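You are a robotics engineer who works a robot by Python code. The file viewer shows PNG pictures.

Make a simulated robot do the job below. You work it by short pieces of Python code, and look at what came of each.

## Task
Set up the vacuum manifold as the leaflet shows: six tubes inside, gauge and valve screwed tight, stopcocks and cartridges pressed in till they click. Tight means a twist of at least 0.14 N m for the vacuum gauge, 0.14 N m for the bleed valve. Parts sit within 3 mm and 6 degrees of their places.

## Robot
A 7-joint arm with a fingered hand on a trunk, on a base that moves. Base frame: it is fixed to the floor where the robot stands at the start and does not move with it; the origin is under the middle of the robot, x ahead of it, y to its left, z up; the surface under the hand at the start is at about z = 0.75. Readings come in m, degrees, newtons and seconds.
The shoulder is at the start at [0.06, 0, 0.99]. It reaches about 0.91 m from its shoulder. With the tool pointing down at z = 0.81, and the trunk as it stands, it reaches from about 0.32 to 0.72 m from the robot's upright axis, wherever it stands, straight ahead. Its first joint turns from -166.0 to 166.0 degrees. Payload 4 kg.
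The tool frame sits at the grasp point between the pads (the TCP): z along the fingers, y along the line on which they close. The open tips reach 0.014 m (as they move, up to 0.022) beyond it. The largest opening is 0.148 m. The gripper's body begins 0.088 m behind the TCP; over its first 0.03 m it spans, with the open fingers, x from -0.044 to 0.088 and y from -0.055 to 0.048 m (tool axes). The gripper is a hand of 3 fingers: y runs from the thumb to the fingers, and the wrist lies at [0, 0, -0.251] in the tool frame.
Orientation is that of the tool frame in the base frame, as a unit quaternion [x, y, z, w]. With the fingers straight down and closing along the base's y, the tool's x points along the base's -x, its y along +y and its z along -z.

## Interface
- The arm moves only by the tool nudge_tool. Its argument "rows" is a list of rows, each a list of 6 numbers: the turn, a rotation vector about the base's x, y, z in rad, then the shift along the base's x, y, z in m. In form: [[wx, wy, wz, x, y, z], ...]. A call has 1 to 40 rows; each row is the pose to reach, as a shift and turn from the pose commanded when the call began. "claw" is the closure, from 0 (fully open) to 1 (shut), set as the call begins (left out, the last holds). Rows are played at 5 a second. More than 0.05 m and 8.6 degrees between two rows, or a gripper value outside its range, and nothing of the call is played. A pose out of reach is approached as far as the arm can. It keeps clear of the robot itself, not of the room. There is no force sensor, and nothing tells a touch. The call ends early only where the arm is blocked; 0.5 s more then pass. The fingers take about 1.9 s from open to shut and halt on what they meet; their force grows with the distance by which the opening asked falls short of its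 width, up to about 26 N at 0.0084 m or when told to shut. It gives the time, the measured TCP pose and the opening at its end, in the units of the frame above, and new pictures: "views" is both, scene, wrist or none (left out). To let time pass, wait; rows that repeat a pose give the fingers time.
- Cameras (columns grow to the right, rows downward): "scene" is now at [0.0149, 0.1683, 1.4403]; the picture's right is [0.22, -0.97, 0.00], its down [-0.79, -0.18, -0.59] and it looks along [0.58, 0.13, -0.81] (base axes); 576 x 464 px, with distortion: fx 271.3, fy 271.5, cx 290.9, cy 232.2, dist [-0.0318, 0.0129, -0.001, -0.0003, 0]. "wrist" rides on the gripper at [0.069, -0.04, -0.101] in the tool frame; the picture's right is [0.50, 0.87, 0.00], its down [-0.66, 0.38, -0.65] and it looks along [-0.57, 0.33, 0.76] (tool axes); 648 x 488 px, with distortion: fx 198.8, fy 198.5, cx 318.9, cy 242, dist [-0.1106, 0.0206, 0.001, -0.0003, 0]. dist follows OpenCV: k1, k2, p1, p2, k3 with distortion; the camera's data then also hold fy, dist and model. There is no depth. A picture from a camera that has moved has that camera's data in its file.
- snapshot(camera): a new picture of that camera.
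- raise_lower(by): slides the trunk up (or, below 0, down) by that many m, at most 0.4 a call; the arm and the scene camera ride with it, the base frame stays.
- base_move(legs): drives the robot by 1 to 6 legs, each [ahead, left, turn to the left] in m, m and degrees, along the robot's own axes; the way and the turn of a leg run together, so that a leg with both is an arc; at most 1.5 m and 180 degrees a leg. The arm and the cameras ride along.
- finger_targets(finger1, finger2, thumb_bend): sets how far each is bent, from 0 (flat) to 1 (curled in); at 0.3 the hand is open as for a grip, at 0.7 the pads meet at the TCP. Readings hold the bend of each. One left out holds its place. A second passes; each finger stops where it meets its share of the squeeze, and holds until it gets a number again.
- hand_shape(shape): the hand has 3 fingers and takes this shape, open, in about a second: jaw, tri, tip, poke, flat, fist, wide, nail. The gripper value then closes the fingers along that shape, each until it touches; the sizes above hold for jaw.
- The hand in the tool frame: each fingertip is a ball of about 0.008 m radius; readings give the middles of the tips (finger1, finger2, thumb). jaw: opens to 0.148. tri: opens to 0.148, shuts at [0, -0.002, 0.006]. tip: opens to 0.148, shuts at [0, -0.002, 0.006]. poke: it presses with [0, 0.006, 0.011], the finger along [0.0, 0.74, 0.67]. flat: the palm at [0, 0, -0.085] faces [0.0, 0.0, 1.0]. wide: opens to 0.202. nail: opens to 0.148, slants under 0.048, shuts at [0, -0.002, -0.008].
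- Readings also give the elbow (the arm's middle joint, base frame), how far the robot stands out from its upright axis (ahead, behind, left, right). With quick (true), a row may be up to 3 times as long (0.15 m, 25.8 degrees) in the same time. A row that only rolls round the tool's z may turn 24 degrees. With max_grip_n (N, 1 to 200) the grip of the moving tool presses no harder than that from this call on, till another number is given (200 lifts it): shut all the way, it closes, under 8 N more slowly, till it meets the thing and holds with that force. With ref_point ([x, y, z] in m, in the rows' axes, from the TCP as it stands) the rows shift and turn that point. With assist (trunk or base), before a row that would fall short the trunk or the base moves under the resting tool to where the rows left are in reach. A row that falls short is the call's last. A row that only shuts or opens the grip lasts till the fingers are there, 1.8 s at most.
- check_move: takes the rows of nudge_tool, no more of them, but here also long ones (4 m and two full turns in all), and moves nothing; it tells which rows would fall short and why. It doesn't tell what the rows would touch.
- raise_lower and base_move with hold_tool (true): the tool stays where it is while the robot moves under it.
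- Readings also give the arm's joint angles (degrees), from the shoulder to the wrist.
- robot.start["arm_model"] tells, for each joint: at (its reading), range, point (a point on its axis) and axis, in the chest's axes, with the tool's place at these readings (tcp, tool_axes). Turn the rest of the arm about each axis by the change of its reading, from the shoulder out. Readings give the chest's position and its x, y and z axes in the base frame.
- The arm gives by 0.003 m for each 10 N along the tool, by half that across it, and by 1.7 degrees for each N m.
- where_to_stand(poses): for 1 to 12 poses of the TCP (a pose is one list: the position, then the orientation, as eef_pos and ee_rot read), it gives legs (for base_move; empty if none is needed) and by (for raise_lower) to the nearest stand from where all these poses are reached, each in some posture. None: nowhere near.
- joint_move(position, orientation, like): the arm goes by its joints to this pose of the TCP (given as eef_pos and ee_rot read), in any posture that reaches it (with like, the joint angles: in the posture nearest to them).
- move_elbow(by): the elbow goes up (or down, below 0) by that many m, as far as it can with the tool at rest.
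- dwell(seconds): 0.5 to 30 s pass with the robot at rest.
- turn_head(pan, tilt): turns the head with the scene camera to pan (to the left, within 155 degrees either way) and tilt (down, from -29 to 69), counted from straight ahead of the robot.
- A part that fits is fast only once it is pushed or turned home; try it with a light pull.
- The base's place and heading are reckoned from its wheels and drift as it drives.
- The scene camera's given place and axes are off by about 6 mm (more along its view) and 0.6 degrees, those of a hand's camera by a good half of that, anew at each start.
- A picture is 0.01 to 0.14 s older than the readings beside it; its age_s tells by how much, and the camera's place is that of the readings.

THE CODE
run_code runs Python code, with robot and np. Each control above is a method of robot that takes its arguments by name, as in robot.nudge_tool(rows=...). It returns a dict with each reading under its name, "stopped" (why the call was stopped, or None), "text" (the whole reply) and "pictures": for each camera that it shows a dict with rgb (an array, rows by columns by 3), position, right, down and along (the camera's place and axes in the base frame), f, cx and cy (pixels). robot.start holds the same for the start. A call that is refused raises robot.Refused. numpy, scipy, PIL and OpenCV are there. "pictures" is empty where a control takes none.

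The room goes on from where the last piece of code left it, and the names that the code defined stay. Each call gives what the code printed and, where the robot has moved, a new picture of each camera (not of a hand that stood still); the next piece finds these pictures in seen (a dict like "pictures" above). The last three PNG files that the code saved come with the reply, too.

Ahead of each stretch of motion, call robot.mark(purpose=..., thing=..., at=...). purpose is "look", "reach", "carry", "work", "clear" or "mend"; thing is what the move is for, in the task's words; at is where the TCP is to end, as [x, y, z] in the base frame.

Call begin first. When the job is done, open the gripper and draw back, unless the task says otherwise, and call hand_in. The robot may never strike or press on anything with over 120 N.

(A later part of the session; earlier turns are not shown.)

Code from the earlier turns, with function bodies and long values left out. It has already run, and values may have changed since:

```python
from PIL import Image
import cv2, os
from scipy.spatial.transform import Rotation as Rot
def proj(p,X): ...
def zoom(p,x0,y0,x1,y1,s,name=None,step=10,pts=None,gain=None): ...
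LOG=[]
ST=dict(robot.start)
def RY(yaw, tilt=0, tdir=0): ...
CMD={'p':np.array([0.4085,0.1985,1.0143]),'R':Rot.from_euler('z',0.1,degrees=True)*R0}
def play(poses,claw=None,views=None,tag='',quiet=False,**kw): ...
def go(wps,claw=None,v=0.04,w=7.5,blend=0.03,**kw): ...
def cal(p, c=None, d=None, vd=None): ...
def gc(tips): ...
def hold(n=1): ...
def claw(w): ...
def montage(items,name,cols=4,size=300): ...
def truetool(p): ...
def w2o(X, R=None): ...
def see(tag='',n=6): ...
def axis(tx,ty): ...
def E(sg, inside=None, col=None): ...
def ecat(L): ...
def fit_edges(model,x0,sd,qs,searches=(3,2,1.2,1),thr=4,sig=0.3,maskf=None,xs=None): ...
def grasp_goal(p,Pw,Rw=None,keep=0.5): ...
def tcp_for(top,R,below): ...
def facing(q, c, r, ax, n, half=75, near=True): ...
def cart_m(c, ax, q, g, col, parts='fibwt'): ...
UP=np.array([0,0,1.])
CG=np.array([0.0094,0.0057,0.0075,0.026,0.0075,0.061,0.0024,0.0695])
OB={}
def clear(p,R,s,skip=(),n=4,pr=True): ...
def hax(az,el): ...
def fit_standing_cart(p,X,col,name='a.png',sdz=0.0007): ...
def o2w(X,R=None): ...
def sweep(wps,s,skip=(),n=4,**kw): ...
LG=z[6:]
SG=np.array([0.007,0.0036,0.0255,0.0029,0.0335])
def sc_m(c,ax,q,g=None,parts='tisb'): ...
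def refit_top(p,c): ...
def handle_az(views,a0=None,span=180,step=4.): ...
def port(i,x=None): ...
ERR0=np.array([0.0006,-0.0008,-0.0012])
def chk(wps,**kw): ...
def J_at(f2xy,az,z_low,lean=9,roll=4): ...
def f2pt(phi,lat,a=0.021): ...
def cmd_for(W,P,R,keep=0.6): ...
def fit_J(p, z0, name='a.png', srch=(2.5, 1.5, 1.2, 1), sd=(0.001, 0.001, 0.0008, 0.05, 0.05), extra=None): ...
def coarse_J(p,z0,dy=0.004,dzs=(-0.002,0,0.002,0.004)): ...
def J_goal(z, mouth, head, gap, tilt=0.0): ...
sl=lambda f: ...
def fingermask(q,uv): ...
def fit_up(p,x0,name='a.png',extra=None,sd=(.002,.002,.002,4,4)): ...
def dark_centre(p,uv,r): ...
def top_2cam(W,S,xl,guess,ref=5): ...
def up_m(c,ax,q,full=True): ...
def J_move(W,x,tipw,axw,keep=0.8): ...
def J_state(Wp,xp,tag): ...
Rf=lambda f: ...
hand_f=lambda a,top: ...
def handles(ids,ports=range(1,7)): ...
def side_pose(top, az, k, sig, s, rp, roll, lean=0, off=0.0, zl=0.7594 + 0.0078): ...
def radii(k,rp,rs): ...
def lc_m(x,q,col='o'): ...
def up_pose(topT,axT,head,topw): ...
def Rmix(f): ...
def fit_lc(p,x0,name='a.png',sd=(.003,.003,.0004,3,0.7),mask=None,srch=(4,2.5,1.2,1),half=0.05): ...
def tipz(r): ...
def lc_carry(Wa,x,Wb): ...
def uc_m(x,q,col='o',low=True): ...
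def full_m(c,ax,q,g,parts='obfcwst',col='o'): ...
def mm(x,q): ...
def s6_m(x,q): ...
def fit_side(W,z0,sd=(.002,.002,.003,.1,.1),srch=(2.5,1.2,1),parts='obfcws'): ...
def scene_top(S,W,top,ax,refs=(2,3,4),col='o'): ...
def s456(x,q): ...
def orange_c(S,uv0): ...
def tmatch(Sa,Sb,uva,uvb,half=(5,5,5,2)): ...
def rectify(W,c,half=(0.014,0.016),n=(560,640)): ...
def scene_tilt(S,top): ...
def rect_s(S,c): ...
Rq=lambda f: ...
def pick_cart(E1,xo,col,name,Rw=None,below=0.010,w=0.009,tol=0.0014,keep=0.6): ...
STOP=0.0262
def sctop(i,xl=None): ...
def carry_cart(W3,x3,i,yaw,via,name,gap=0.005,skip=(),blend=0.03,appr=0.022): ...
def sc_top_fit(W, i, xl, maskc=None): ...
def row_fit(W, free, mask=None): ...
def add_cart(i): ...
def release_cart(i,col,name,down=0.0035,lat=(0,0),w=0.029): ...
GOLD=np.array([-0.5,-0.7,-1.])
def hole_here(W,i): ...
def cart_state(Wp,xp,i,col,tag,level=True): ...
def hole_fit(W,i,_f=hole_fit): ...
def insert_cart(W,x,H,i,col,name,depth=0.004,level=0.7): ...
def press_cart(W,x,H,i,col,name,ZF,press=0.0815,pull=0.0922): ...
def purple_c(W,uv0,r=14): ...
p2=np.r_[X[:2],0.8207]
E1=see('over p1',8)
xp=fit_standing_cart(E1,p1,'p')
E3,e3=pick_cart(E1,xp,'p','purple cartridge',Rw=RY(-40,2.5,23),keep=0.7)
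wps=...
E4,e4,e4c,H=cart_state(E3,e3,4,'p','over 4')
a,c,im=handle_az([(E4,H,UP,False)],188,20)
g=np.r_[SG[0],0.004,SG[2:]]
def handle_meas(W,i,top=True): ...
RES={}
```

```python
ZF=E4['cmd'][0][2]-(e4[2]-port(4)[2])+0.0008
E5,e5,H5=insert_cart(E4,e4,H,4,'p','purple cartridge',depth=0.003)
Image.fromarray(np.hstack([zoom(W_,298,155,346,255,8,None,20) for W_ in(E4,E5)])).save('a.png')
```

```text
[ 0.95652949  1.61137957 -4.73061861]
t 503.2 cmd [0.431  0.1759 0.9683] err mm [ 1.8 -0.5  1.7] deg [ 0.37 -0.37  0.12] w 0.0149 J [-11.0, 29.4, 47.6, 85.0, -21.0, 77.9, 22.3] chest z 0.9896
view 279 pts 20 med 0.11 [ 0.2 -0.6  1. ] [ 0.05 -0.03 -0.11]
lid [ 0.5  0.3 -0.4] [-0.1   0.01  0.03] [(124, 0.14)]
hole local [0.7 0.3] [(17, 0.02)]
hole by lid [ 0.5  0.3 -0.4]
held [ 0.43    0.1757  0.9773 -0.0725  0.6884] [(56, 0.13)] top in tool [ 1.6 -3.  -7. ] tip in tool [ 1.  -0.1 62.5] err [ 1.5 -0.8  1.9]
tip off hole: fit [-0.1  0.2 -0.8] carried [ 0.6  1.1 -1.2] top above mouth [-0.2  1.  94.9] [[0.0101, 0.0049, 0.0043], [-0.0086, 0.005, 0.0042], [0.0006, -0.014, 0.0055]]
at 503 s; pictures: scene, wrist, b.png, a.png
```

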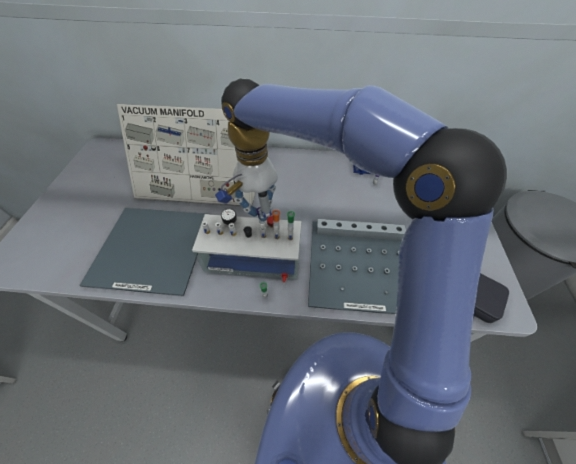

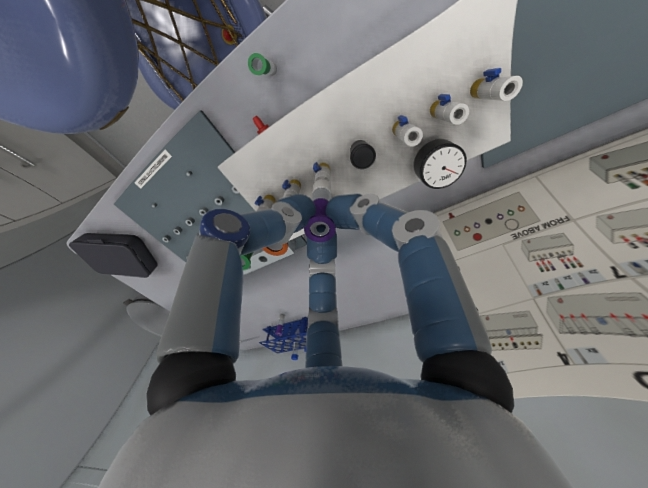

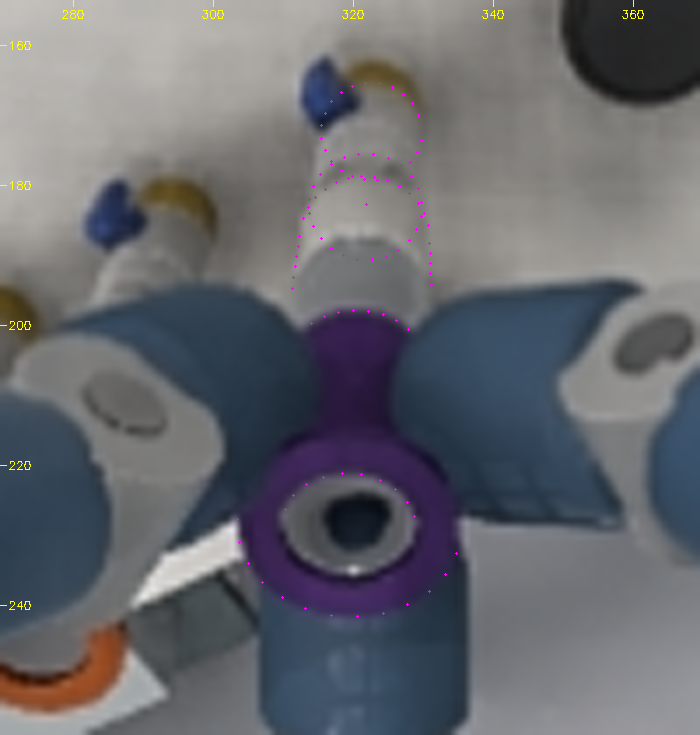

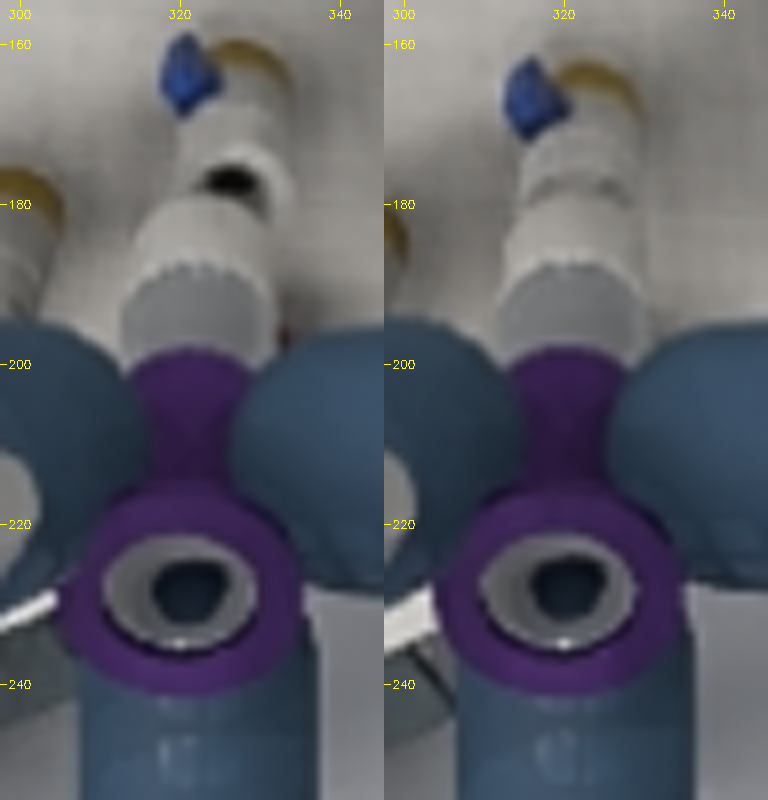

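```python
d=(e5[:3]-H5)[:2]; lat=-np.clip(d*0.6,-0.001,0.001); p0=CMD['p'].copy(); p0[:2]+=lat; R=CMD['R']; z0=p0[2]; zp=ZF+0.081; print(z0-zp)
tp,tR=truetool(E5); cax=p0+(e5[:3]-axis(e5[3],e5[4])*0.011-tp)
def at(z,tw=0):
    Z=Rot.from_euler('z',tw,degrees=True); p=cax+Z.apply(p0-cax); return (np.r_[p[:2],z],Z*R)
robot.mark(purpose='work',thing='purple cartridge',at=at(zp)[0].tolist())
play([at(z0+(zp-z0)*f) for f in(0.25,0.65,1.0)]+[at(zp+0.001,-3.5),at(zp+0.002,-7)]); print(ST['fingertips'])
E7,e7,_,H7=cart_state(E5,e5,4,'p','pressed')
print(handle_meas(E4,4,False)[0],handle_meas(E5,4,False)[0],handle_meas(E7,4,False)[0])
Image.fromarray(np.hstack([zoom(W_,298,155,346,255,8,None,20) for W_ in(E5,E7)])).save('a.png')
```

```text
0.010949695654937863
t 504.7 cmd [0.4311 0.1749 0.9594] err mm [-0.3 -0.1  4. ] deg [ 0.51 -0.16  0.34] w 0.0155 J [-11.4, 29.1, 45.9, 86.1, -19.7, 76.4, 28.0] chest z 0.9894
[[0.0113, 0.0038, 0.0038], [-0.0091, 0.0056, 0.0032], [0.0006, -0.014, 0.0055]]
view 280 pts 16 med 0.12 [ 1.  -0.4  0.4] [ 0.05 -0.07 -0.16]
lid [ 0.4  0.3 -0.1] [-0.07  0.08  0.01] [(119, 0.14)]
hole local [0.7 0.3] [(18, 0.11)]
hole by lid [ 0.4  0.4 -0.1]
held [ 0.4292  0.1741  0.9717 -0.4427 -0.9893] [(51, 0.16)] top in tool [ 1.7 -3.5 -7.8] tip in tool [ 2.3  1.1 61.5] err [ 1.  -1.6  4.3]
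tip off hole: fit [-0.4  0.6 -6.5] carried [-0.8 -1.2 -7.4] top above mouth [-1.  -0.6 89.2] [[0.0113, 0.0038, 0.0038], [-0.0091, 0.0056, 0.0032], [0.0006, -0.014, 0.0055]]
(278, -33, 7.7, 0.92, 15) (279, -34, 8.0, 1.24, 16) (280, -40, 8.8, 3.83, 18)
at 505 s; pictures: scene, wrist, b.png, a.png
```

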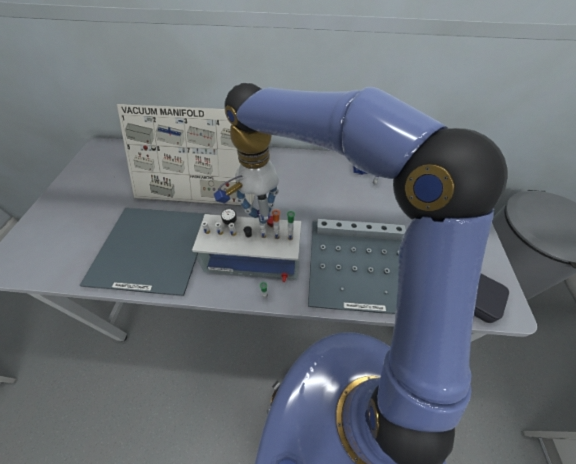

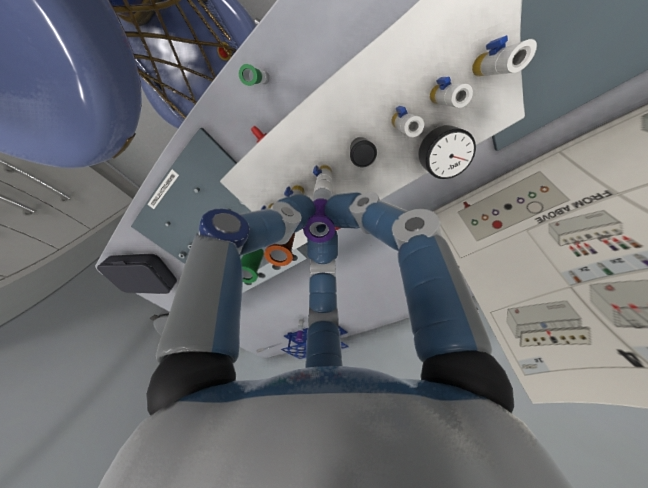

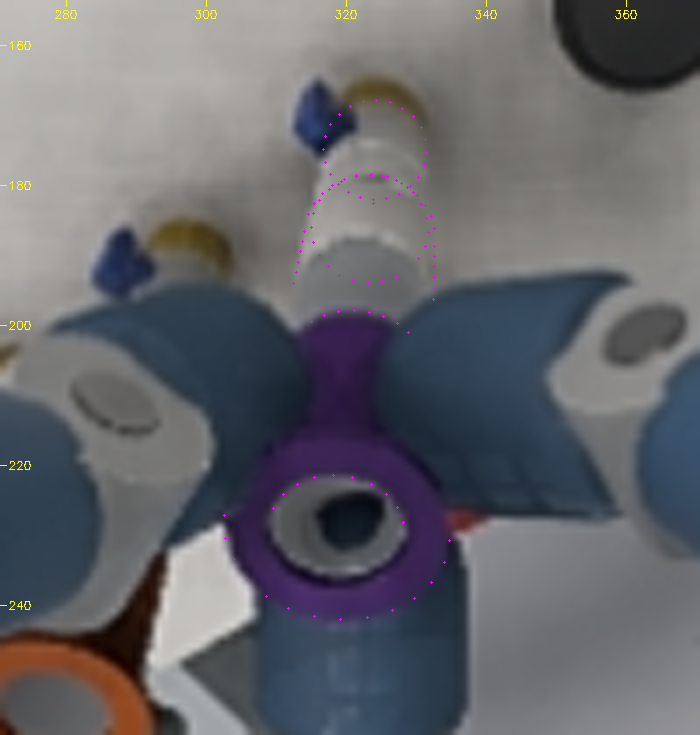

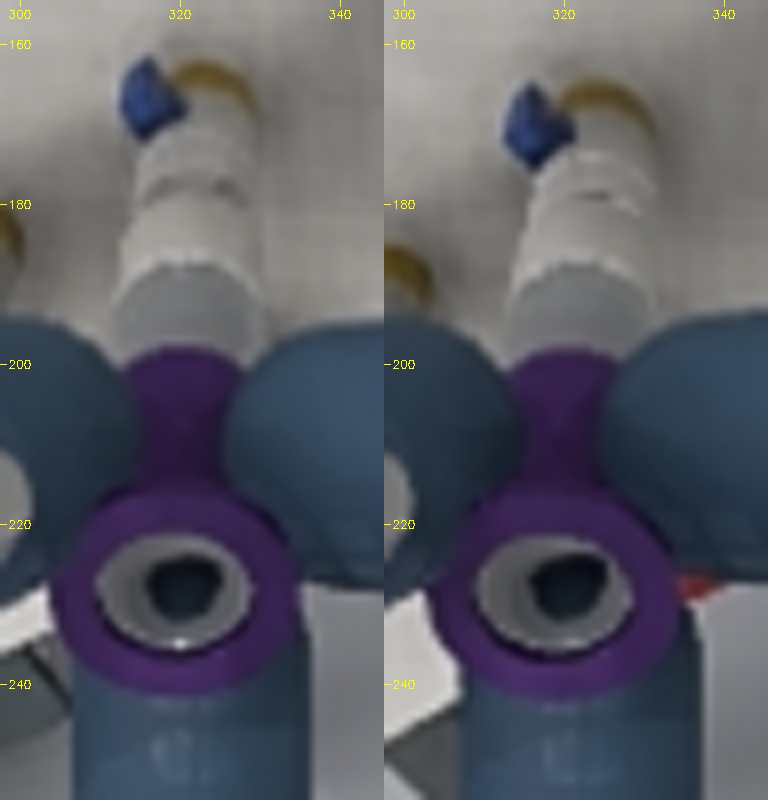

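```python
R_=at(zp+0.002,-19); print(clear(*o2w(*R_),0.013,pr=False)[:2])
play([at(zp+0.002,-13),at(zp+0.002,-19)]); print(ST['fingertips'])
E7b,e7b,_,H7=cart_state(E7,e7,4,'p','twisted')
print(handle_meas(E7b,4,False)[0])
def side_rect(W,c,az,half=(0.02,0.022),n=(400,440)):
    q=cal(W); u=hax(az+90,0); A,B=np.meshgrid(np.linspace(-half[0],half[0],n[0]),np.linspace(half[1],-half[1],n[1])); X=c+A[...,None]*u+B[...,None]*UP
    uv=proj(q,X.reshape(-1,3)).reshape(n[1],n[0],2).astype(np.float32); im=np.ascontiguousarray(cv2.remap(W['rgb'],uv[...,0],uv[...,1],cv2.INTER_CUBIC)); im[::6,n[0]//2]=(255,0,0); return im
Image.fromarray(np.hstack([side_rect(W_,H_-UP*0.0175+hax(188.4,0)*0.012,188.4) for W_,H_ in((E5,H5),(E7,H7),(E7b,H7))])).save('a.png')
```

```text
[(5.8, 'f5', 'f2tip'), (7.8, 'c5', 'f2tip')]
t 505.6 cmd [0.431  0.1743 0.9594] err mm [-0.2  0.6  3.7] deg [ 0.19 -0.35  0.71] w 0.0155 J [-12.9, 28.2, 43.2, 86.2, -17.9, 75.8, 38.4] chest z 0.9894
[[0.0104, 0.003, 0.0042], [-0.008, 0.0052, 0.0037], [0.0006, -0.014, 0.0055]]
view 281 pts 13 med 0.11 [ 0.6 -0.8 -0.1] [-0.05 -0.04 -0.08]
lid [ 0.4  0.5 -0.6] [-0.08 -0.01 -0.07] [(106, 0.13)]
hole local [0.5 0.4] [(21, 0.1)]
hole by lid [ 0.4  0.5 -0.6]
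held [ 0.429   0.1756  0.9713 -0.7508  0.0982] [(51, 0.14)] top in tool [ 2.2 -3.4 -8. ] tip in tool [ 2.1  0.9 61.4] err [ 0.9 -0.8  3.8]
tip off hole: fit [-0.1  0.6 -6.7] carried [ 0.   0.9 -6.8] top above mouth [-1.   0.7 89. ] [[0.0104, 0.003, 0.0042], [-0.008, 0.0052, 0.0037], [0.0006, -0.014, 0.0055]]
(281, -53, 7.6, 3.39, 21)
at 506 s; pictures: scene, wrist, b.png, a.png
```

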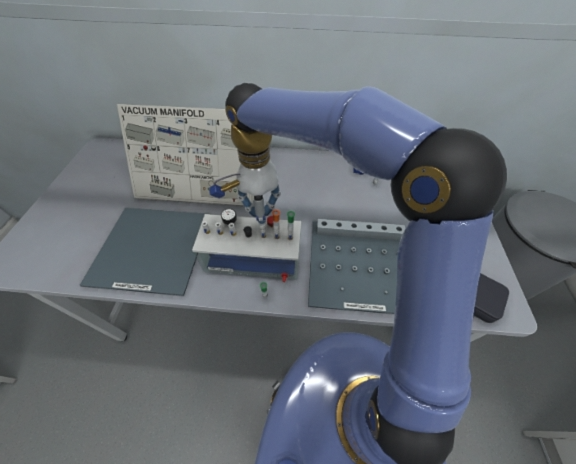

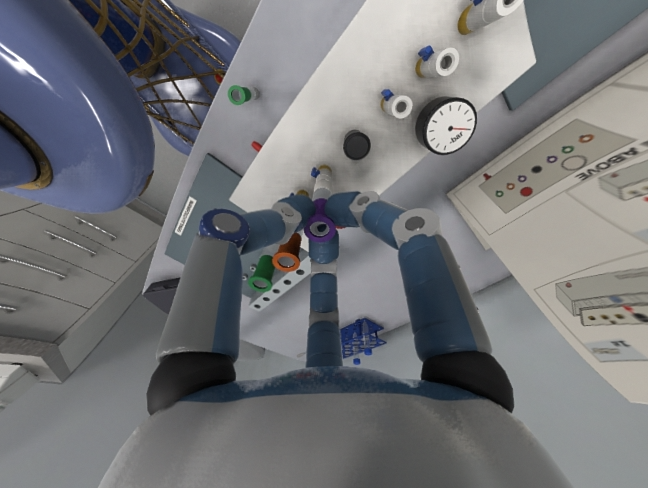

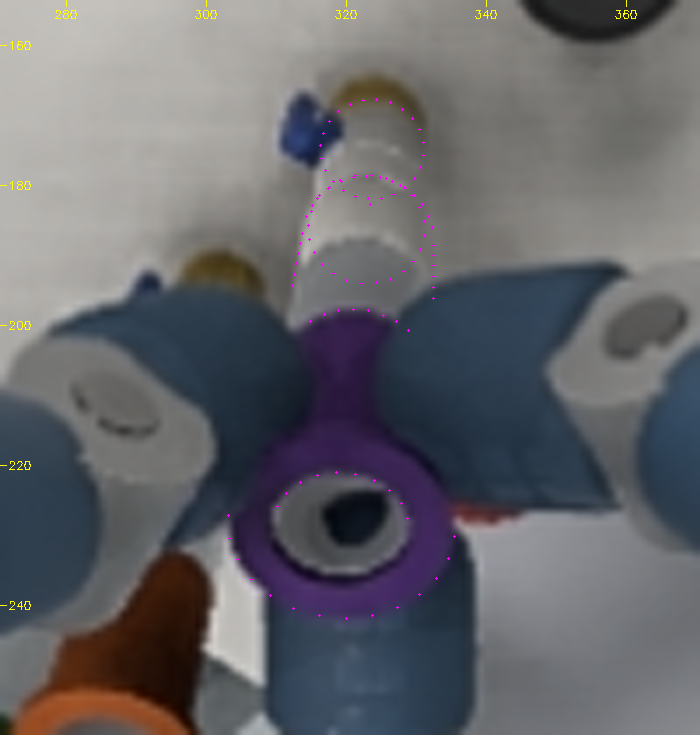

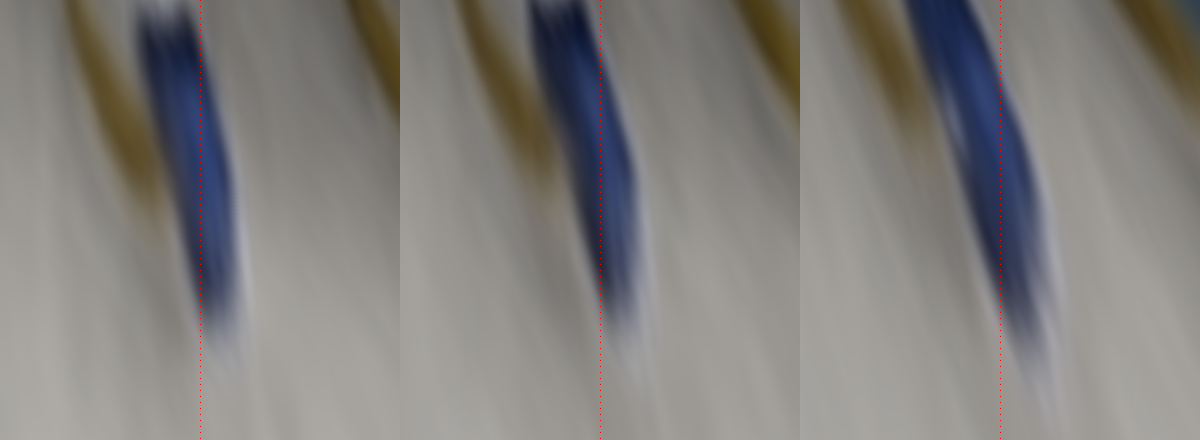

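```python
play([at(zp+0.006,-15),at(ZF+0.0915,-12)])
E8,e8,_,H8=cart_state(E7b,e7b,4,'p','pulled',level=False)
Image.fromarray(np.hstack([zoom(W_,298,155,346,255,8,None,20) for W_ in(E5,E7b,E8)])).save('a.png')
print(clear(*o2w(*at(ZF+0.088,-12)),0.0215,pr=False)[:2])
```

```text
t 506.5 cmd [0.4311 0.1747 0.9679] err mm [ 0.4 -1.5 -1.3] deg [ 0.35 -0.51  0.32] w 0.0145 J [-12.2, 28.2, 44.4, 86.0, -18.6, 76.4, 32.3] chest z 0.9893
view 282 pts 14 med 0.13 [ 0.1 -0.2  0.1] [ 0.03 -0.01 -0.09]
lid [ 0.2 -1.1  0.3] [-0.37 -0.06 -0.03] [(116, 0.14)]
hole by lid [ 0.2 -1.   0.5]
held [ 0.4301  0.1731  0.9727  0.7414 -0.8658] [(54, 0.13)] top in tool [ 0.7 -3.1 -6.3] tip in tool [ 2.1 -0.  63.1] err [ 1.2 -1.9 -1.6]
tip off hole: fit [-0.6  0.8 -6.2] carried [ 0.3  1.2 -4.5] top above mouth [ 0.3 -0.3 89.5] [[0.0086, 0.0047, 0.0042], [-0.0108, 0.0035, 0.0049], [0.0006, -0.014, 0.0055]]
[(10.4, 'f5', 'f2tip'), (11.7, 'c5', 'f2tip')]
at 506 s; pictures: scene, wrist, b.png, a.png
```

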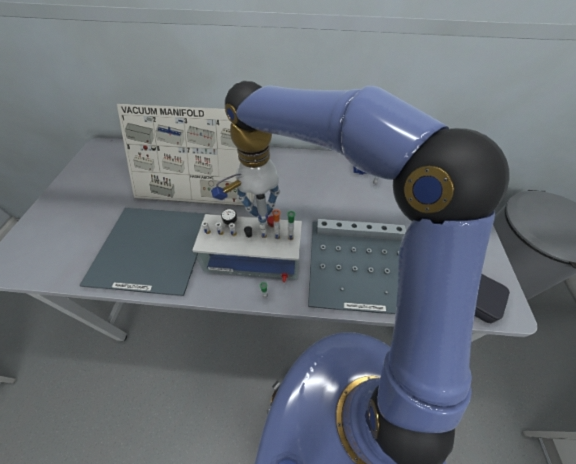

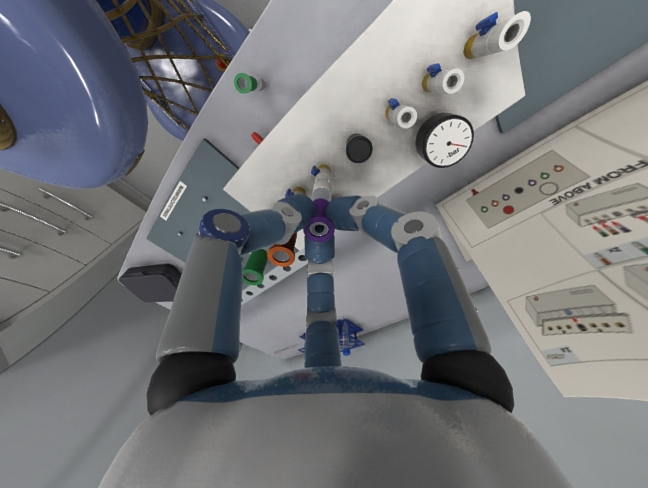

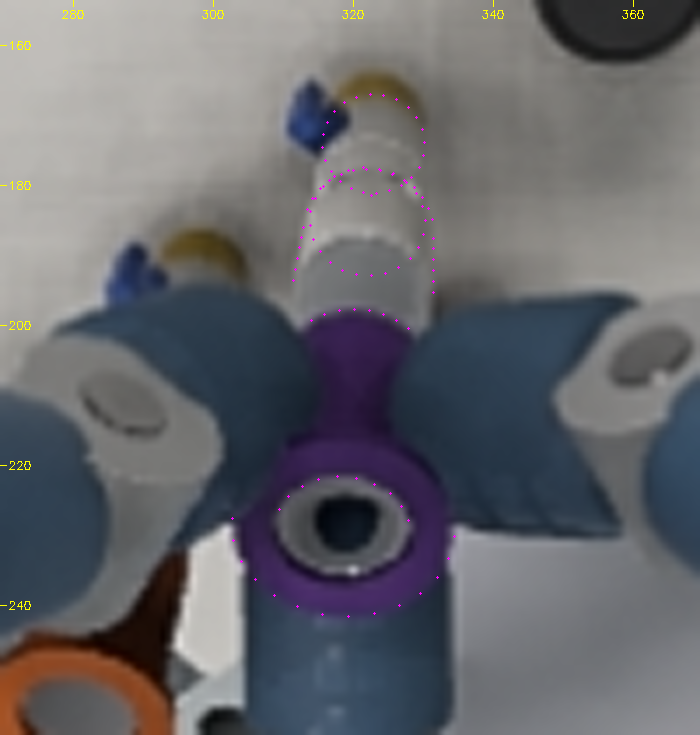

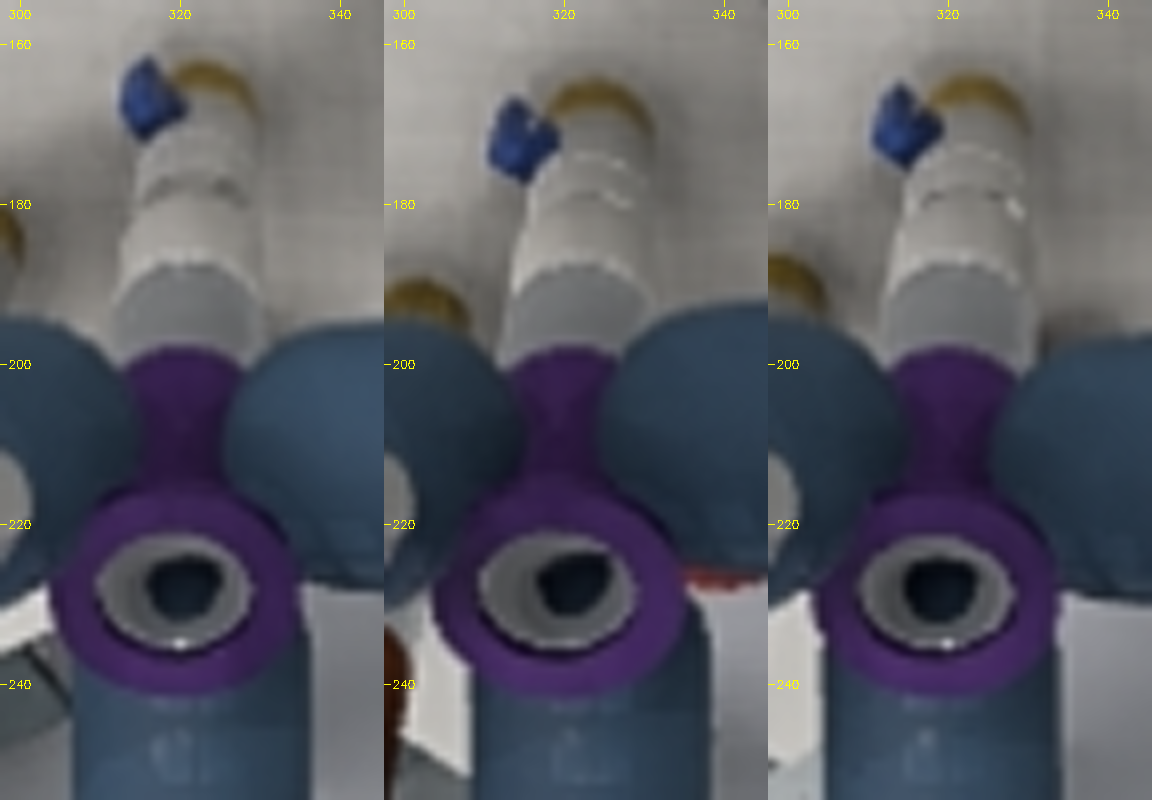

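```python
play([(CMD['p']+[0,0.001,0.0025],CMD['R'])])
E9,e9,_,H9=cart_state(E8,e8,4,'p','pulled more',level=False)
Image.fromarray(np.hstack([zoom(W_,298,155,346,255,8,None,20) for W_ in(E5,E8,E9)])).save('a.png')
```

```text
t 507.1 cmd [0.4311 0.1757 0.9704] err mm [-0.1 -0.8 -1.9] deg [ 0.41 -0.42  0.16] w 0.014 J [-12.2, 27.9, 44.5, 85.9, -18.4, 76.6, 32.4] chest z 0.9894
view 283 pts 15 med 0.13 [ 1.1 -0.8 -0.3] [ 0.02 -0.05 -0.13]
lid [ 0.2 -0.6  2.2] [-1.19 -0.02 -0.08] [(120, 0.14)]
hole by lid [ 0.1 -0.4  3. ]
held [ 0.4291  0.1741  0.9754 -0.1363 -0.7529] [(54, 0.13)] top in tool [ 0.9 -3.3 -6.4] tip in tool [ 1.7  0.6 63. ] err [ 0.4 -1.9 -1.5]
tip off hole: fit [-0.5  1.  -6. ] carried [-1.2  1.  -6.1] top above mouth [-0.7  0.  89.7] [[0.0086, 0.0047, 0.0042], [-0.0108, 0.0035, 0.0049], [0.0006, -0.014, 0.0055]]
at 507 s; pictures: scene, wrist, b.png, a.png
```

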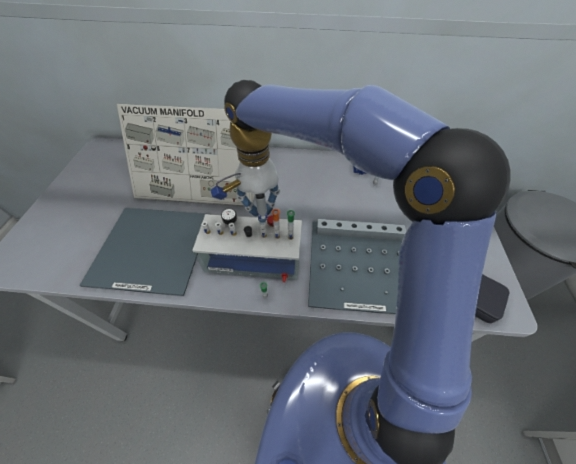

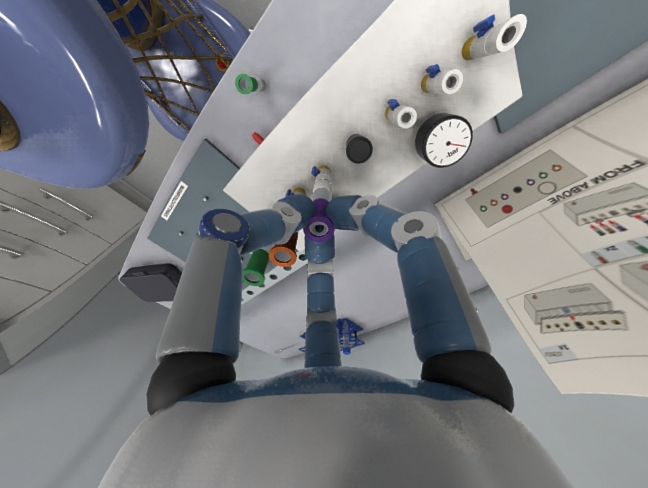

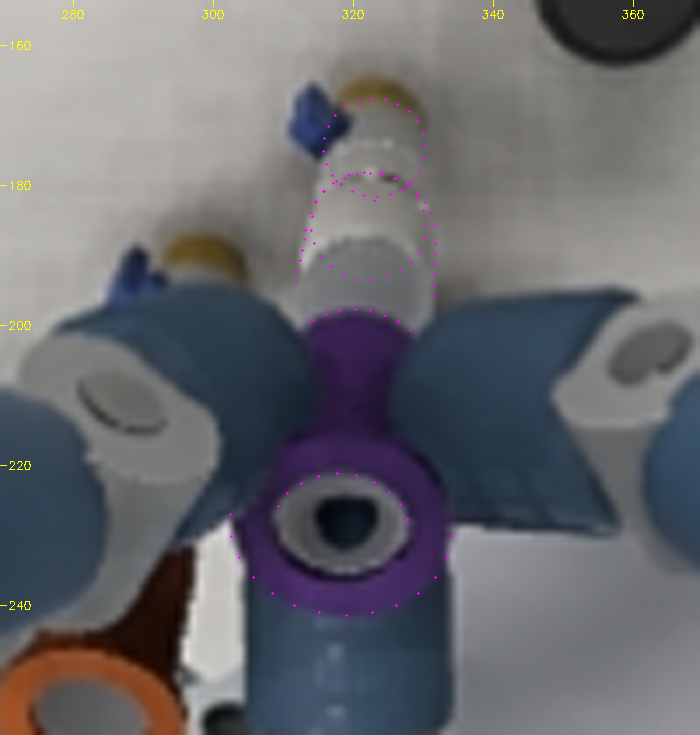

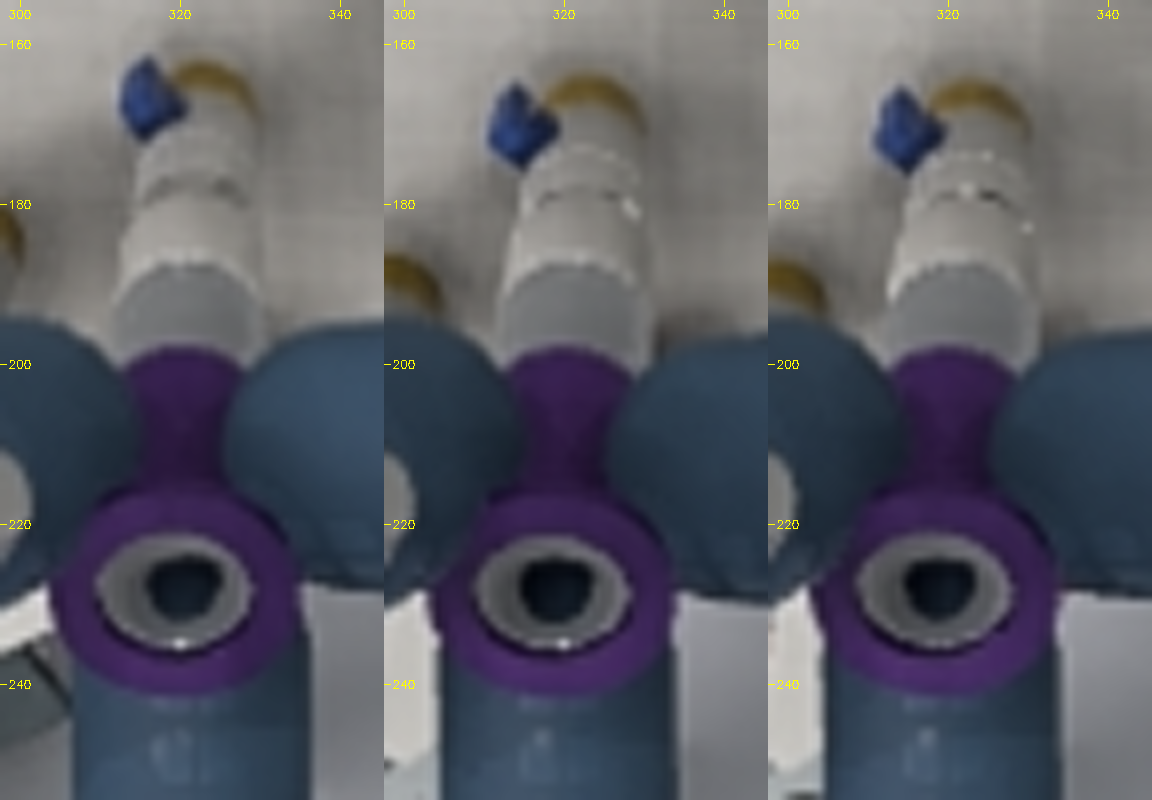

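```python
ok,E10,x=release_cart(4,'p','purple cartridge',down=0.0042,lat=(0.0007,0.0008))
OB['bluerack']=lambda X:(lambda q:np.linalg.norm(np.maximum(q,0),axis=1)+np.minimum(q.max(1),0))(np.abs(X-[0.935,-0.145,0.81])-[0.055,0.115,0.07])
Rw=RY(-88,18.5,2); P=tcp_for(p2,Rw,0.016); ph,Rh=w2o(P+UP*0.040,Rw); ph=ph-ERR0*0.5+[-0.003,0,0]; p0,Ra=CMD['p'].copy(),CMD['R']
wps=[(p0+UP*0.042,Ra,0.02),(p0+[0.10,-0.03,0.04],RY(-70,3,2)),(np.r_[0.74,-0.09,0.92],RY(-86,15,2)),(ph+[-0.008,0,0.012],Rh),(ph,Rh,0.02)]
sweep(wps,0.0215,n=6,blend=0.012); t=chk(wps+[(ph-UP*0.04+[0.004,0,0],Rh)],blend=0.012); print(t[:300]); print(clear(P,Rw,0.0225,pr=False)[:3])
```

```text
let go [[0.0187, 0.0114, 0.0059], [-0.0188, 0.0111, 0.0067], [-0.0003, -0.022, 0.0055]] 0.0219
view 284 pts 13 med 0.15 [ 1.  -0.4  1.1] [ 0.06 -0.07 -0.12]
lid [ 0.1 -1.  -0.8] [-0.04  0.12  0.04] [(107, 0.14)]
cart [0.4307 0.174  0.9701] [(64, 0.42)] in tool [-0.1 -3.2 -5.1] err [ 0.9 -2.  -1.2]
True top above mouth [ 0.9  0.6 88.2]
[(4.0, 'f4', 'thtip', 0.0), (5.8, 'c4', 'thtip', 0.0), (13.0, 'f5', 'f2tip', 0.0), (13.8, 'p2', 'thtip', 0.99), (15.1, 'c5', 'f2tip', 0.0), (27.2, 'bluerack', 'f2tip', 0.99)]
every row is in reach
fingertips at the last pose, as now bent (base frame): [[0.841, -0.106, 0.807], [0.843, -0.144, 0.807], [0.811, -0.126, 0.796]]
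[(3.2, 'p2', 'thtip'), (23.5, 'bluerack', 'f2tip'), (37.6, 'table', 'thtip')]
at 510 s; pictures: scene, wrist, c.png
```

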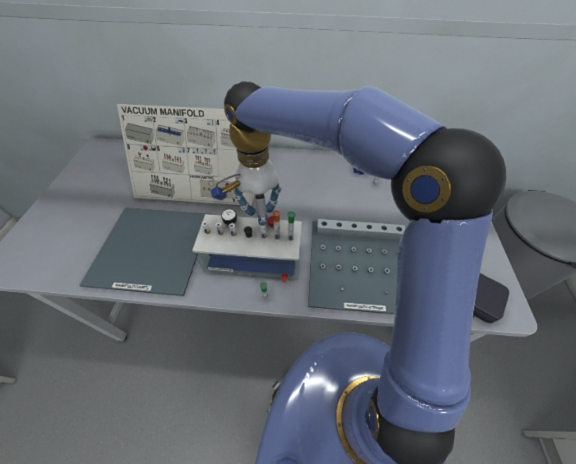

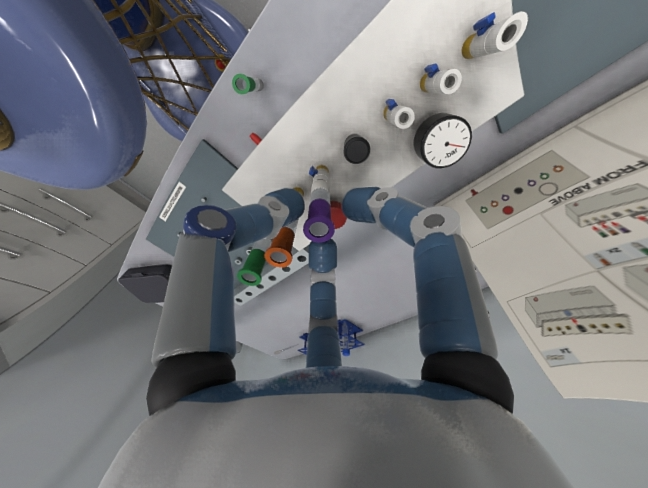

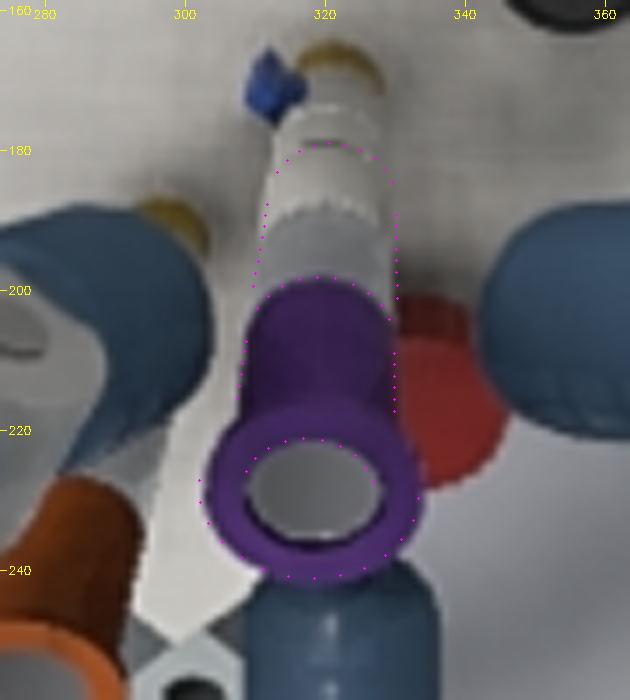

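```python
sh=hax(206,0)*0.0028
wps=[(p0+sh+UP*0.006,Ra,0.008),(p0+sh+UP*0.042,Ra,0.02)]+wps[1:]
robot.mark(purpose='reach',thing='purple cartridge',at=ph.tolist())
go(wps,blend=0.005*0+0.008,claw=None)
E1=see('over p2',8); xp=fit_standing_cart(E1,p2,'p',sdz=0.001)
```

```text
t 513.6 cmd [ 0.8252 -0.1244  0.8503] err mm [ 2.1 -1.7  0.5] deg [ 0.16 -0.38  0.35] w 0.0292 J [3.1, 72.4, 29.5, 21.2, -29.6, 70.1, 5.2] chest z 0.9897
view 285 no points
cart [ 0.8322 -0.1201  0.8206] [(65, 0.13)] in tool [ 3.3 -7.3 28.8] err [ 2.6 -2.  -0.2]
at 514 s; pictures: scene, wrist, a.png
```

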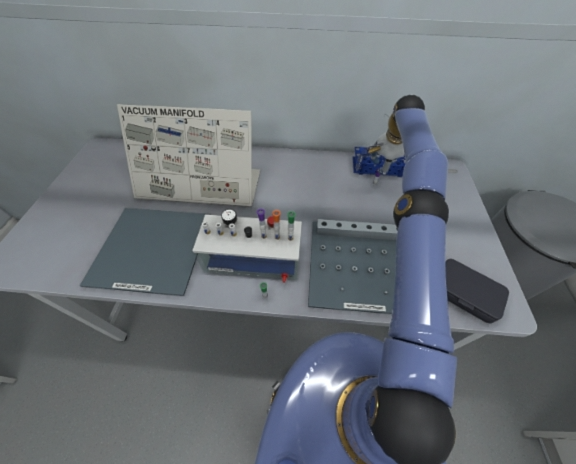

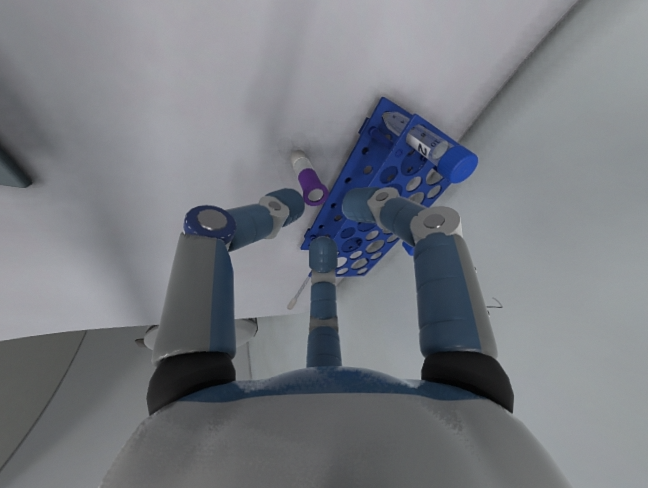

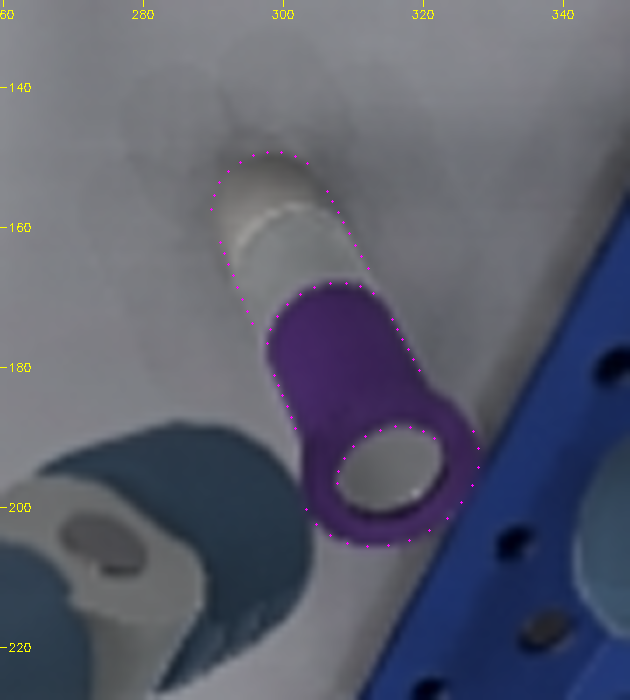

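```python
Rw=RY(-88,18.5,2); off=np.r_[0.0004,0.0002,0]
pc,R=grasp_goal(E1,tcp_for(xp,Rw,0.016)-Rw.apply(off),Rw,keep=0.6); print((pc-CMD['p'])*1000)
wps=[(pc+UP*0.032+[-0.0008,0,0],R),(pc+UP*0.012+[-0.0008,0,0],R),(pc,R)]; t=chk(wps,v=0.011,blend=0.004); print(t[:40]); assert t.startswith('every')
robot.mark(purpose='reach',thing='purple cartridge',at=pc.tolist())
go(wps,v=0.011,blend=0.004,claw=claw(0.0335))
E2=see('at p2',8); x2=fit_standing_cart(E2,xp,'p',sdz=0.001); tp,tR=truetool(E2); m=tR.inv().apply(x2-UP*0.016-tp)-off-[0,0,0.0053]; print('miss',(m*1000).round(1),ST['fingertips'])
```

```text
[  1.50469623   2.17462524 -40.66232026]
every row is in reach
fingertips at the 
t 515.0 cmd [ 0.8267 -0.1222  0.8097] err mm [-0.5 -1.3 -0.1] deg [ 0.14 -0.3   0.13] w 0.0341 J [3.9, 73.1, 28.4, 27.3, -29.8, 64.4, 7.8] chest z 0.9897
view 286 no points
cart [ 0.8315 -0.1198  0.821 ] [(55, 0.11)] in tool [ 0.   6.9 -9.6] err [-0.8 -0.6  0. ]
miss [-0.3  1.7  0.3] [[0.0209, 0.0115, 0.0062], [-0.0208, 0.0111, 0.006], [-0.0005, -0.0248, 0.005]]
at 515 s; pictures: scene, wrist, a.png
```

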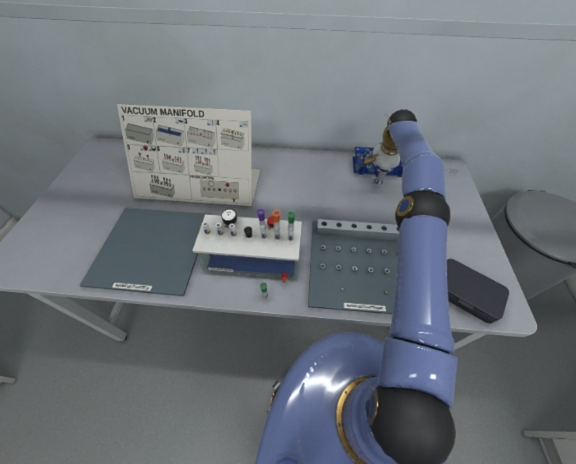

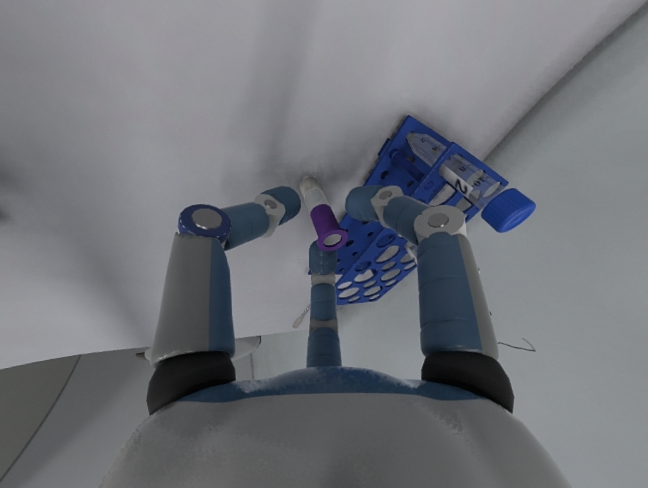

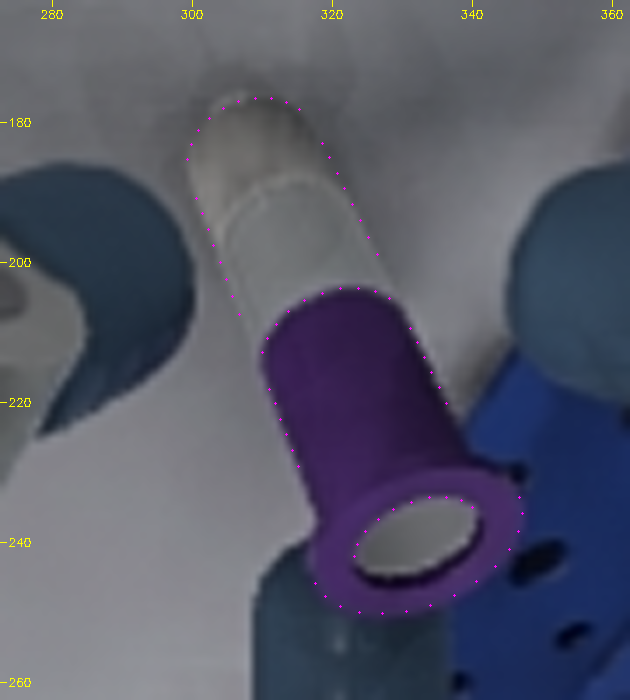

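```python
r=play(hold(1),claw=claw(0.009),max_grip_n=200); print(r['fingertips'],gc(r['fingertips']),r['width'])
E3=see('p2 gripped',8)
def cart_any(W,col,xg,dirs,name='b.png'):
    # try several tilts about the grip point and keep the best fit
    q=cal(W); best=None
    for tx,ty in dirs:
        ax=axis(tx,ty); c=xg+ax*0.016
        mm=lambda x,q:cart_m(x[:3],axis(x[3],x[4]),q,CG,col,'fiew')
        x,s,st=fit_edges(mm,np.r_[c,tx,ty],[.002,.002,.001,3,3],[q],searches=(2.5,1.2,1),thr=5); sc=st[0][0]/(0.2+st[0][1])
        if best is None or sc>best[0]: best=(sc,x,st)
    x=best[1]; tp,tR=truetool(W); print(x.round(4),best[2],'axis in tool',tR.inv().apply(axis(x[3],x[4])).round(3),'top in tool',(tR.inv().apply(x[:3]-tp)*1000).round(1))
    montage([(W,x[:3]-axis(x[3],x[4])*0.025,0.035,mm(x,q)[0])],name,1,800); return x
tp,tR=truetool(E3); e3=cart_any(E3,'p',tp+tR.apply([0,0,0.0055]),[(t,0) for t in range(0,-21,-3)])
print('tip vs stand',((e3[:3]-axis(e3[3],e3[4])*CG[7]-x2+UP*CG[7])*1000).round(1))
```

```text
t 516.3 cmd [ 0.8267 -0.1222  0.8097] err mm [-0.4 -1.3 -0.4] deg [ 0.13 -0.29  0.21] w 0.0151 J [3.9, 73.3, 28.4, 27.0, -29.8, 64.5, 7.7] chest z 0.9897
[[0.0107, 0.0065, 0.0038], [-0.0103, 0.0041, 0.0046], [-0.0001, -0.0122, 0.0039]] (array([ 0.00083684, -0.00027235]), np.float64(0.011964388932124297)) 0.0151
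view 287 no points
[  0.827   -0.1191   0.8212 -12.4033   0.2454] [(33, 0.15)] axis in tool [ 0.009  0.106 -0.994] top in tool [  0.9   2.7 -11.5]
tip vs stand [10.4  0.5  1.8]
at 516 s; pictures: scene, wrist, b.png
```

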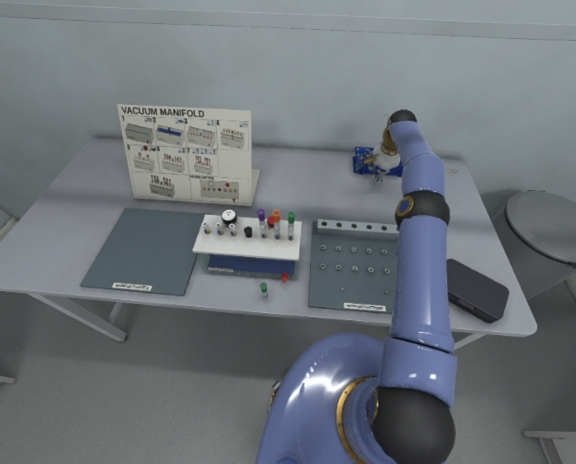

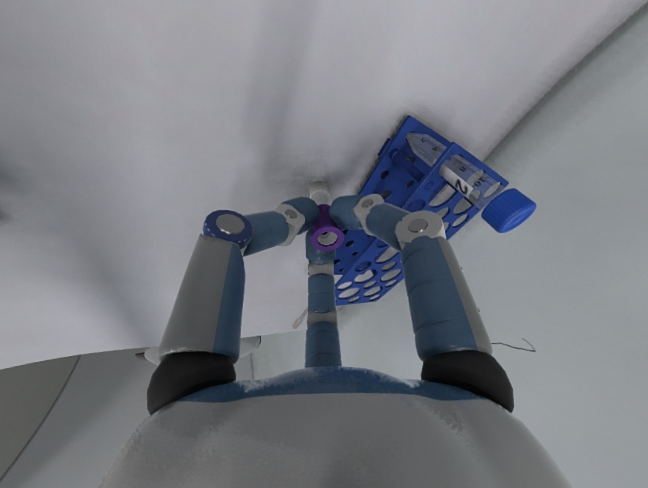

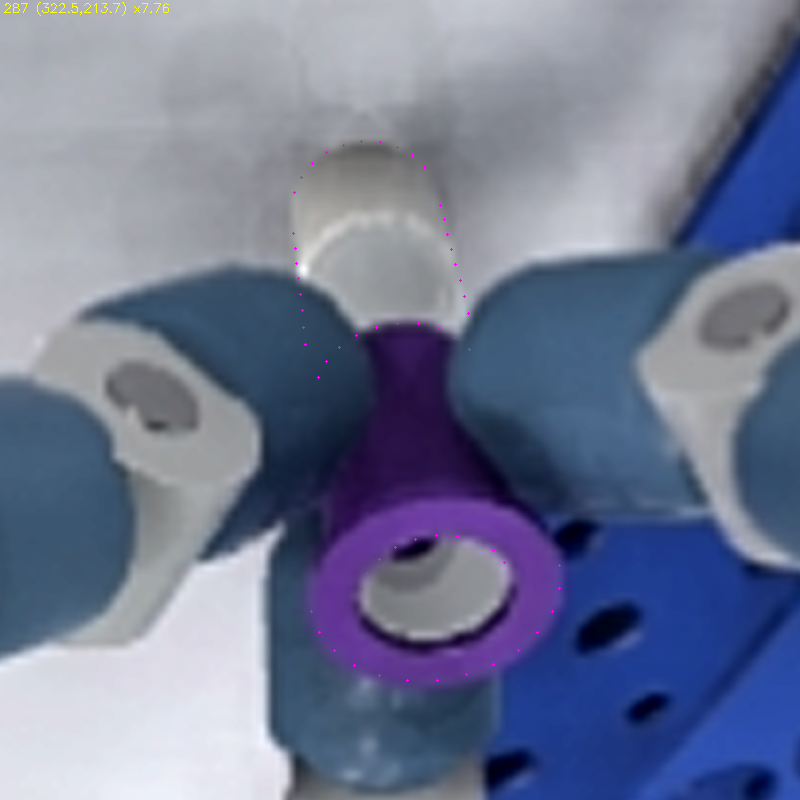

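```python
OB.pop('p2'); p0=CMD['p'].copy()
wps=carry_cart(E3,e3,3,-60,[(p0+[-0.012,0,0.03],0,0.02),(np.r_[0.72,-0.02,0.92],0.3),(np.r_[0.52,0.205,0.995],0.9),(np.r_[0.455,0.245,0.998],1.0)],'purple cartridge',blend=0.02,gap=0.006,appr=0.018)
assert wps is not None
robot.mark(purpose='carry',thing='purple cartridge',at=wps[-1][0].tolist())
go(wps,blend=0.02,v=0.038)
E4,e4,e4c,H=cart_state(E3,e3,3,'p','over 3')
```

```text
[(37.1, 'bluerack', 'f2tip', 0.0), (45.8, 'f4', 'thtip', 0.87), (47.8, 'c4', 'thtip', 0.87), (48.5, 't3', 'thtip', 0.99)]
body [(27, 't3'), (31, 't3')]
every row is in reach
fingertips at the last pose, as now be [0.4163 0.2521 0.9739] 20
t 520.7 cmd [0.4163 0.2521 0.9739] err mm [ 1.1 -0.7 -1.3] deg [ 0.23 -0.41 -0.06] w 0.0148 J [-21.5, 30.0, 45.0, 82.9, -24.9, 70.8, 38.8] chest z 0.9898
view 288 pts 16 med 0.12 [ 1.  -0.5 -0.5] [-0.02 -0.02 -0.16]
lid [-0.3 -1.2 -0.1] [-0.04  0.15  0.11] [(85, 0.14)]
hole local [-0.4 -1.2] [(21, 0.11)]
hole by lid [-0.4 -1.2 -0.1]
held [ 0.4178  0.2541  0.9863 -1.4425 -1.4404] [(45, 0.15)] top in tool [  3.4   2.5 -13.2] tip in tool [ 3.4 -2.6 56.1] err [ 1.9 -2.2 -1. ]
tip off hole: fit [1.9 3.5 8.1] carried [ 1.8 -0.1  6.3] top above mouth [  0.2   1.8 103.7] [[0.0122, 0.0067, 0.0055], [-0.0086, 0.0063, 0.0044], [0.0005, -0.0106, 0.004]]
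at 521 s; pictures: scene, wrist, b.png
```

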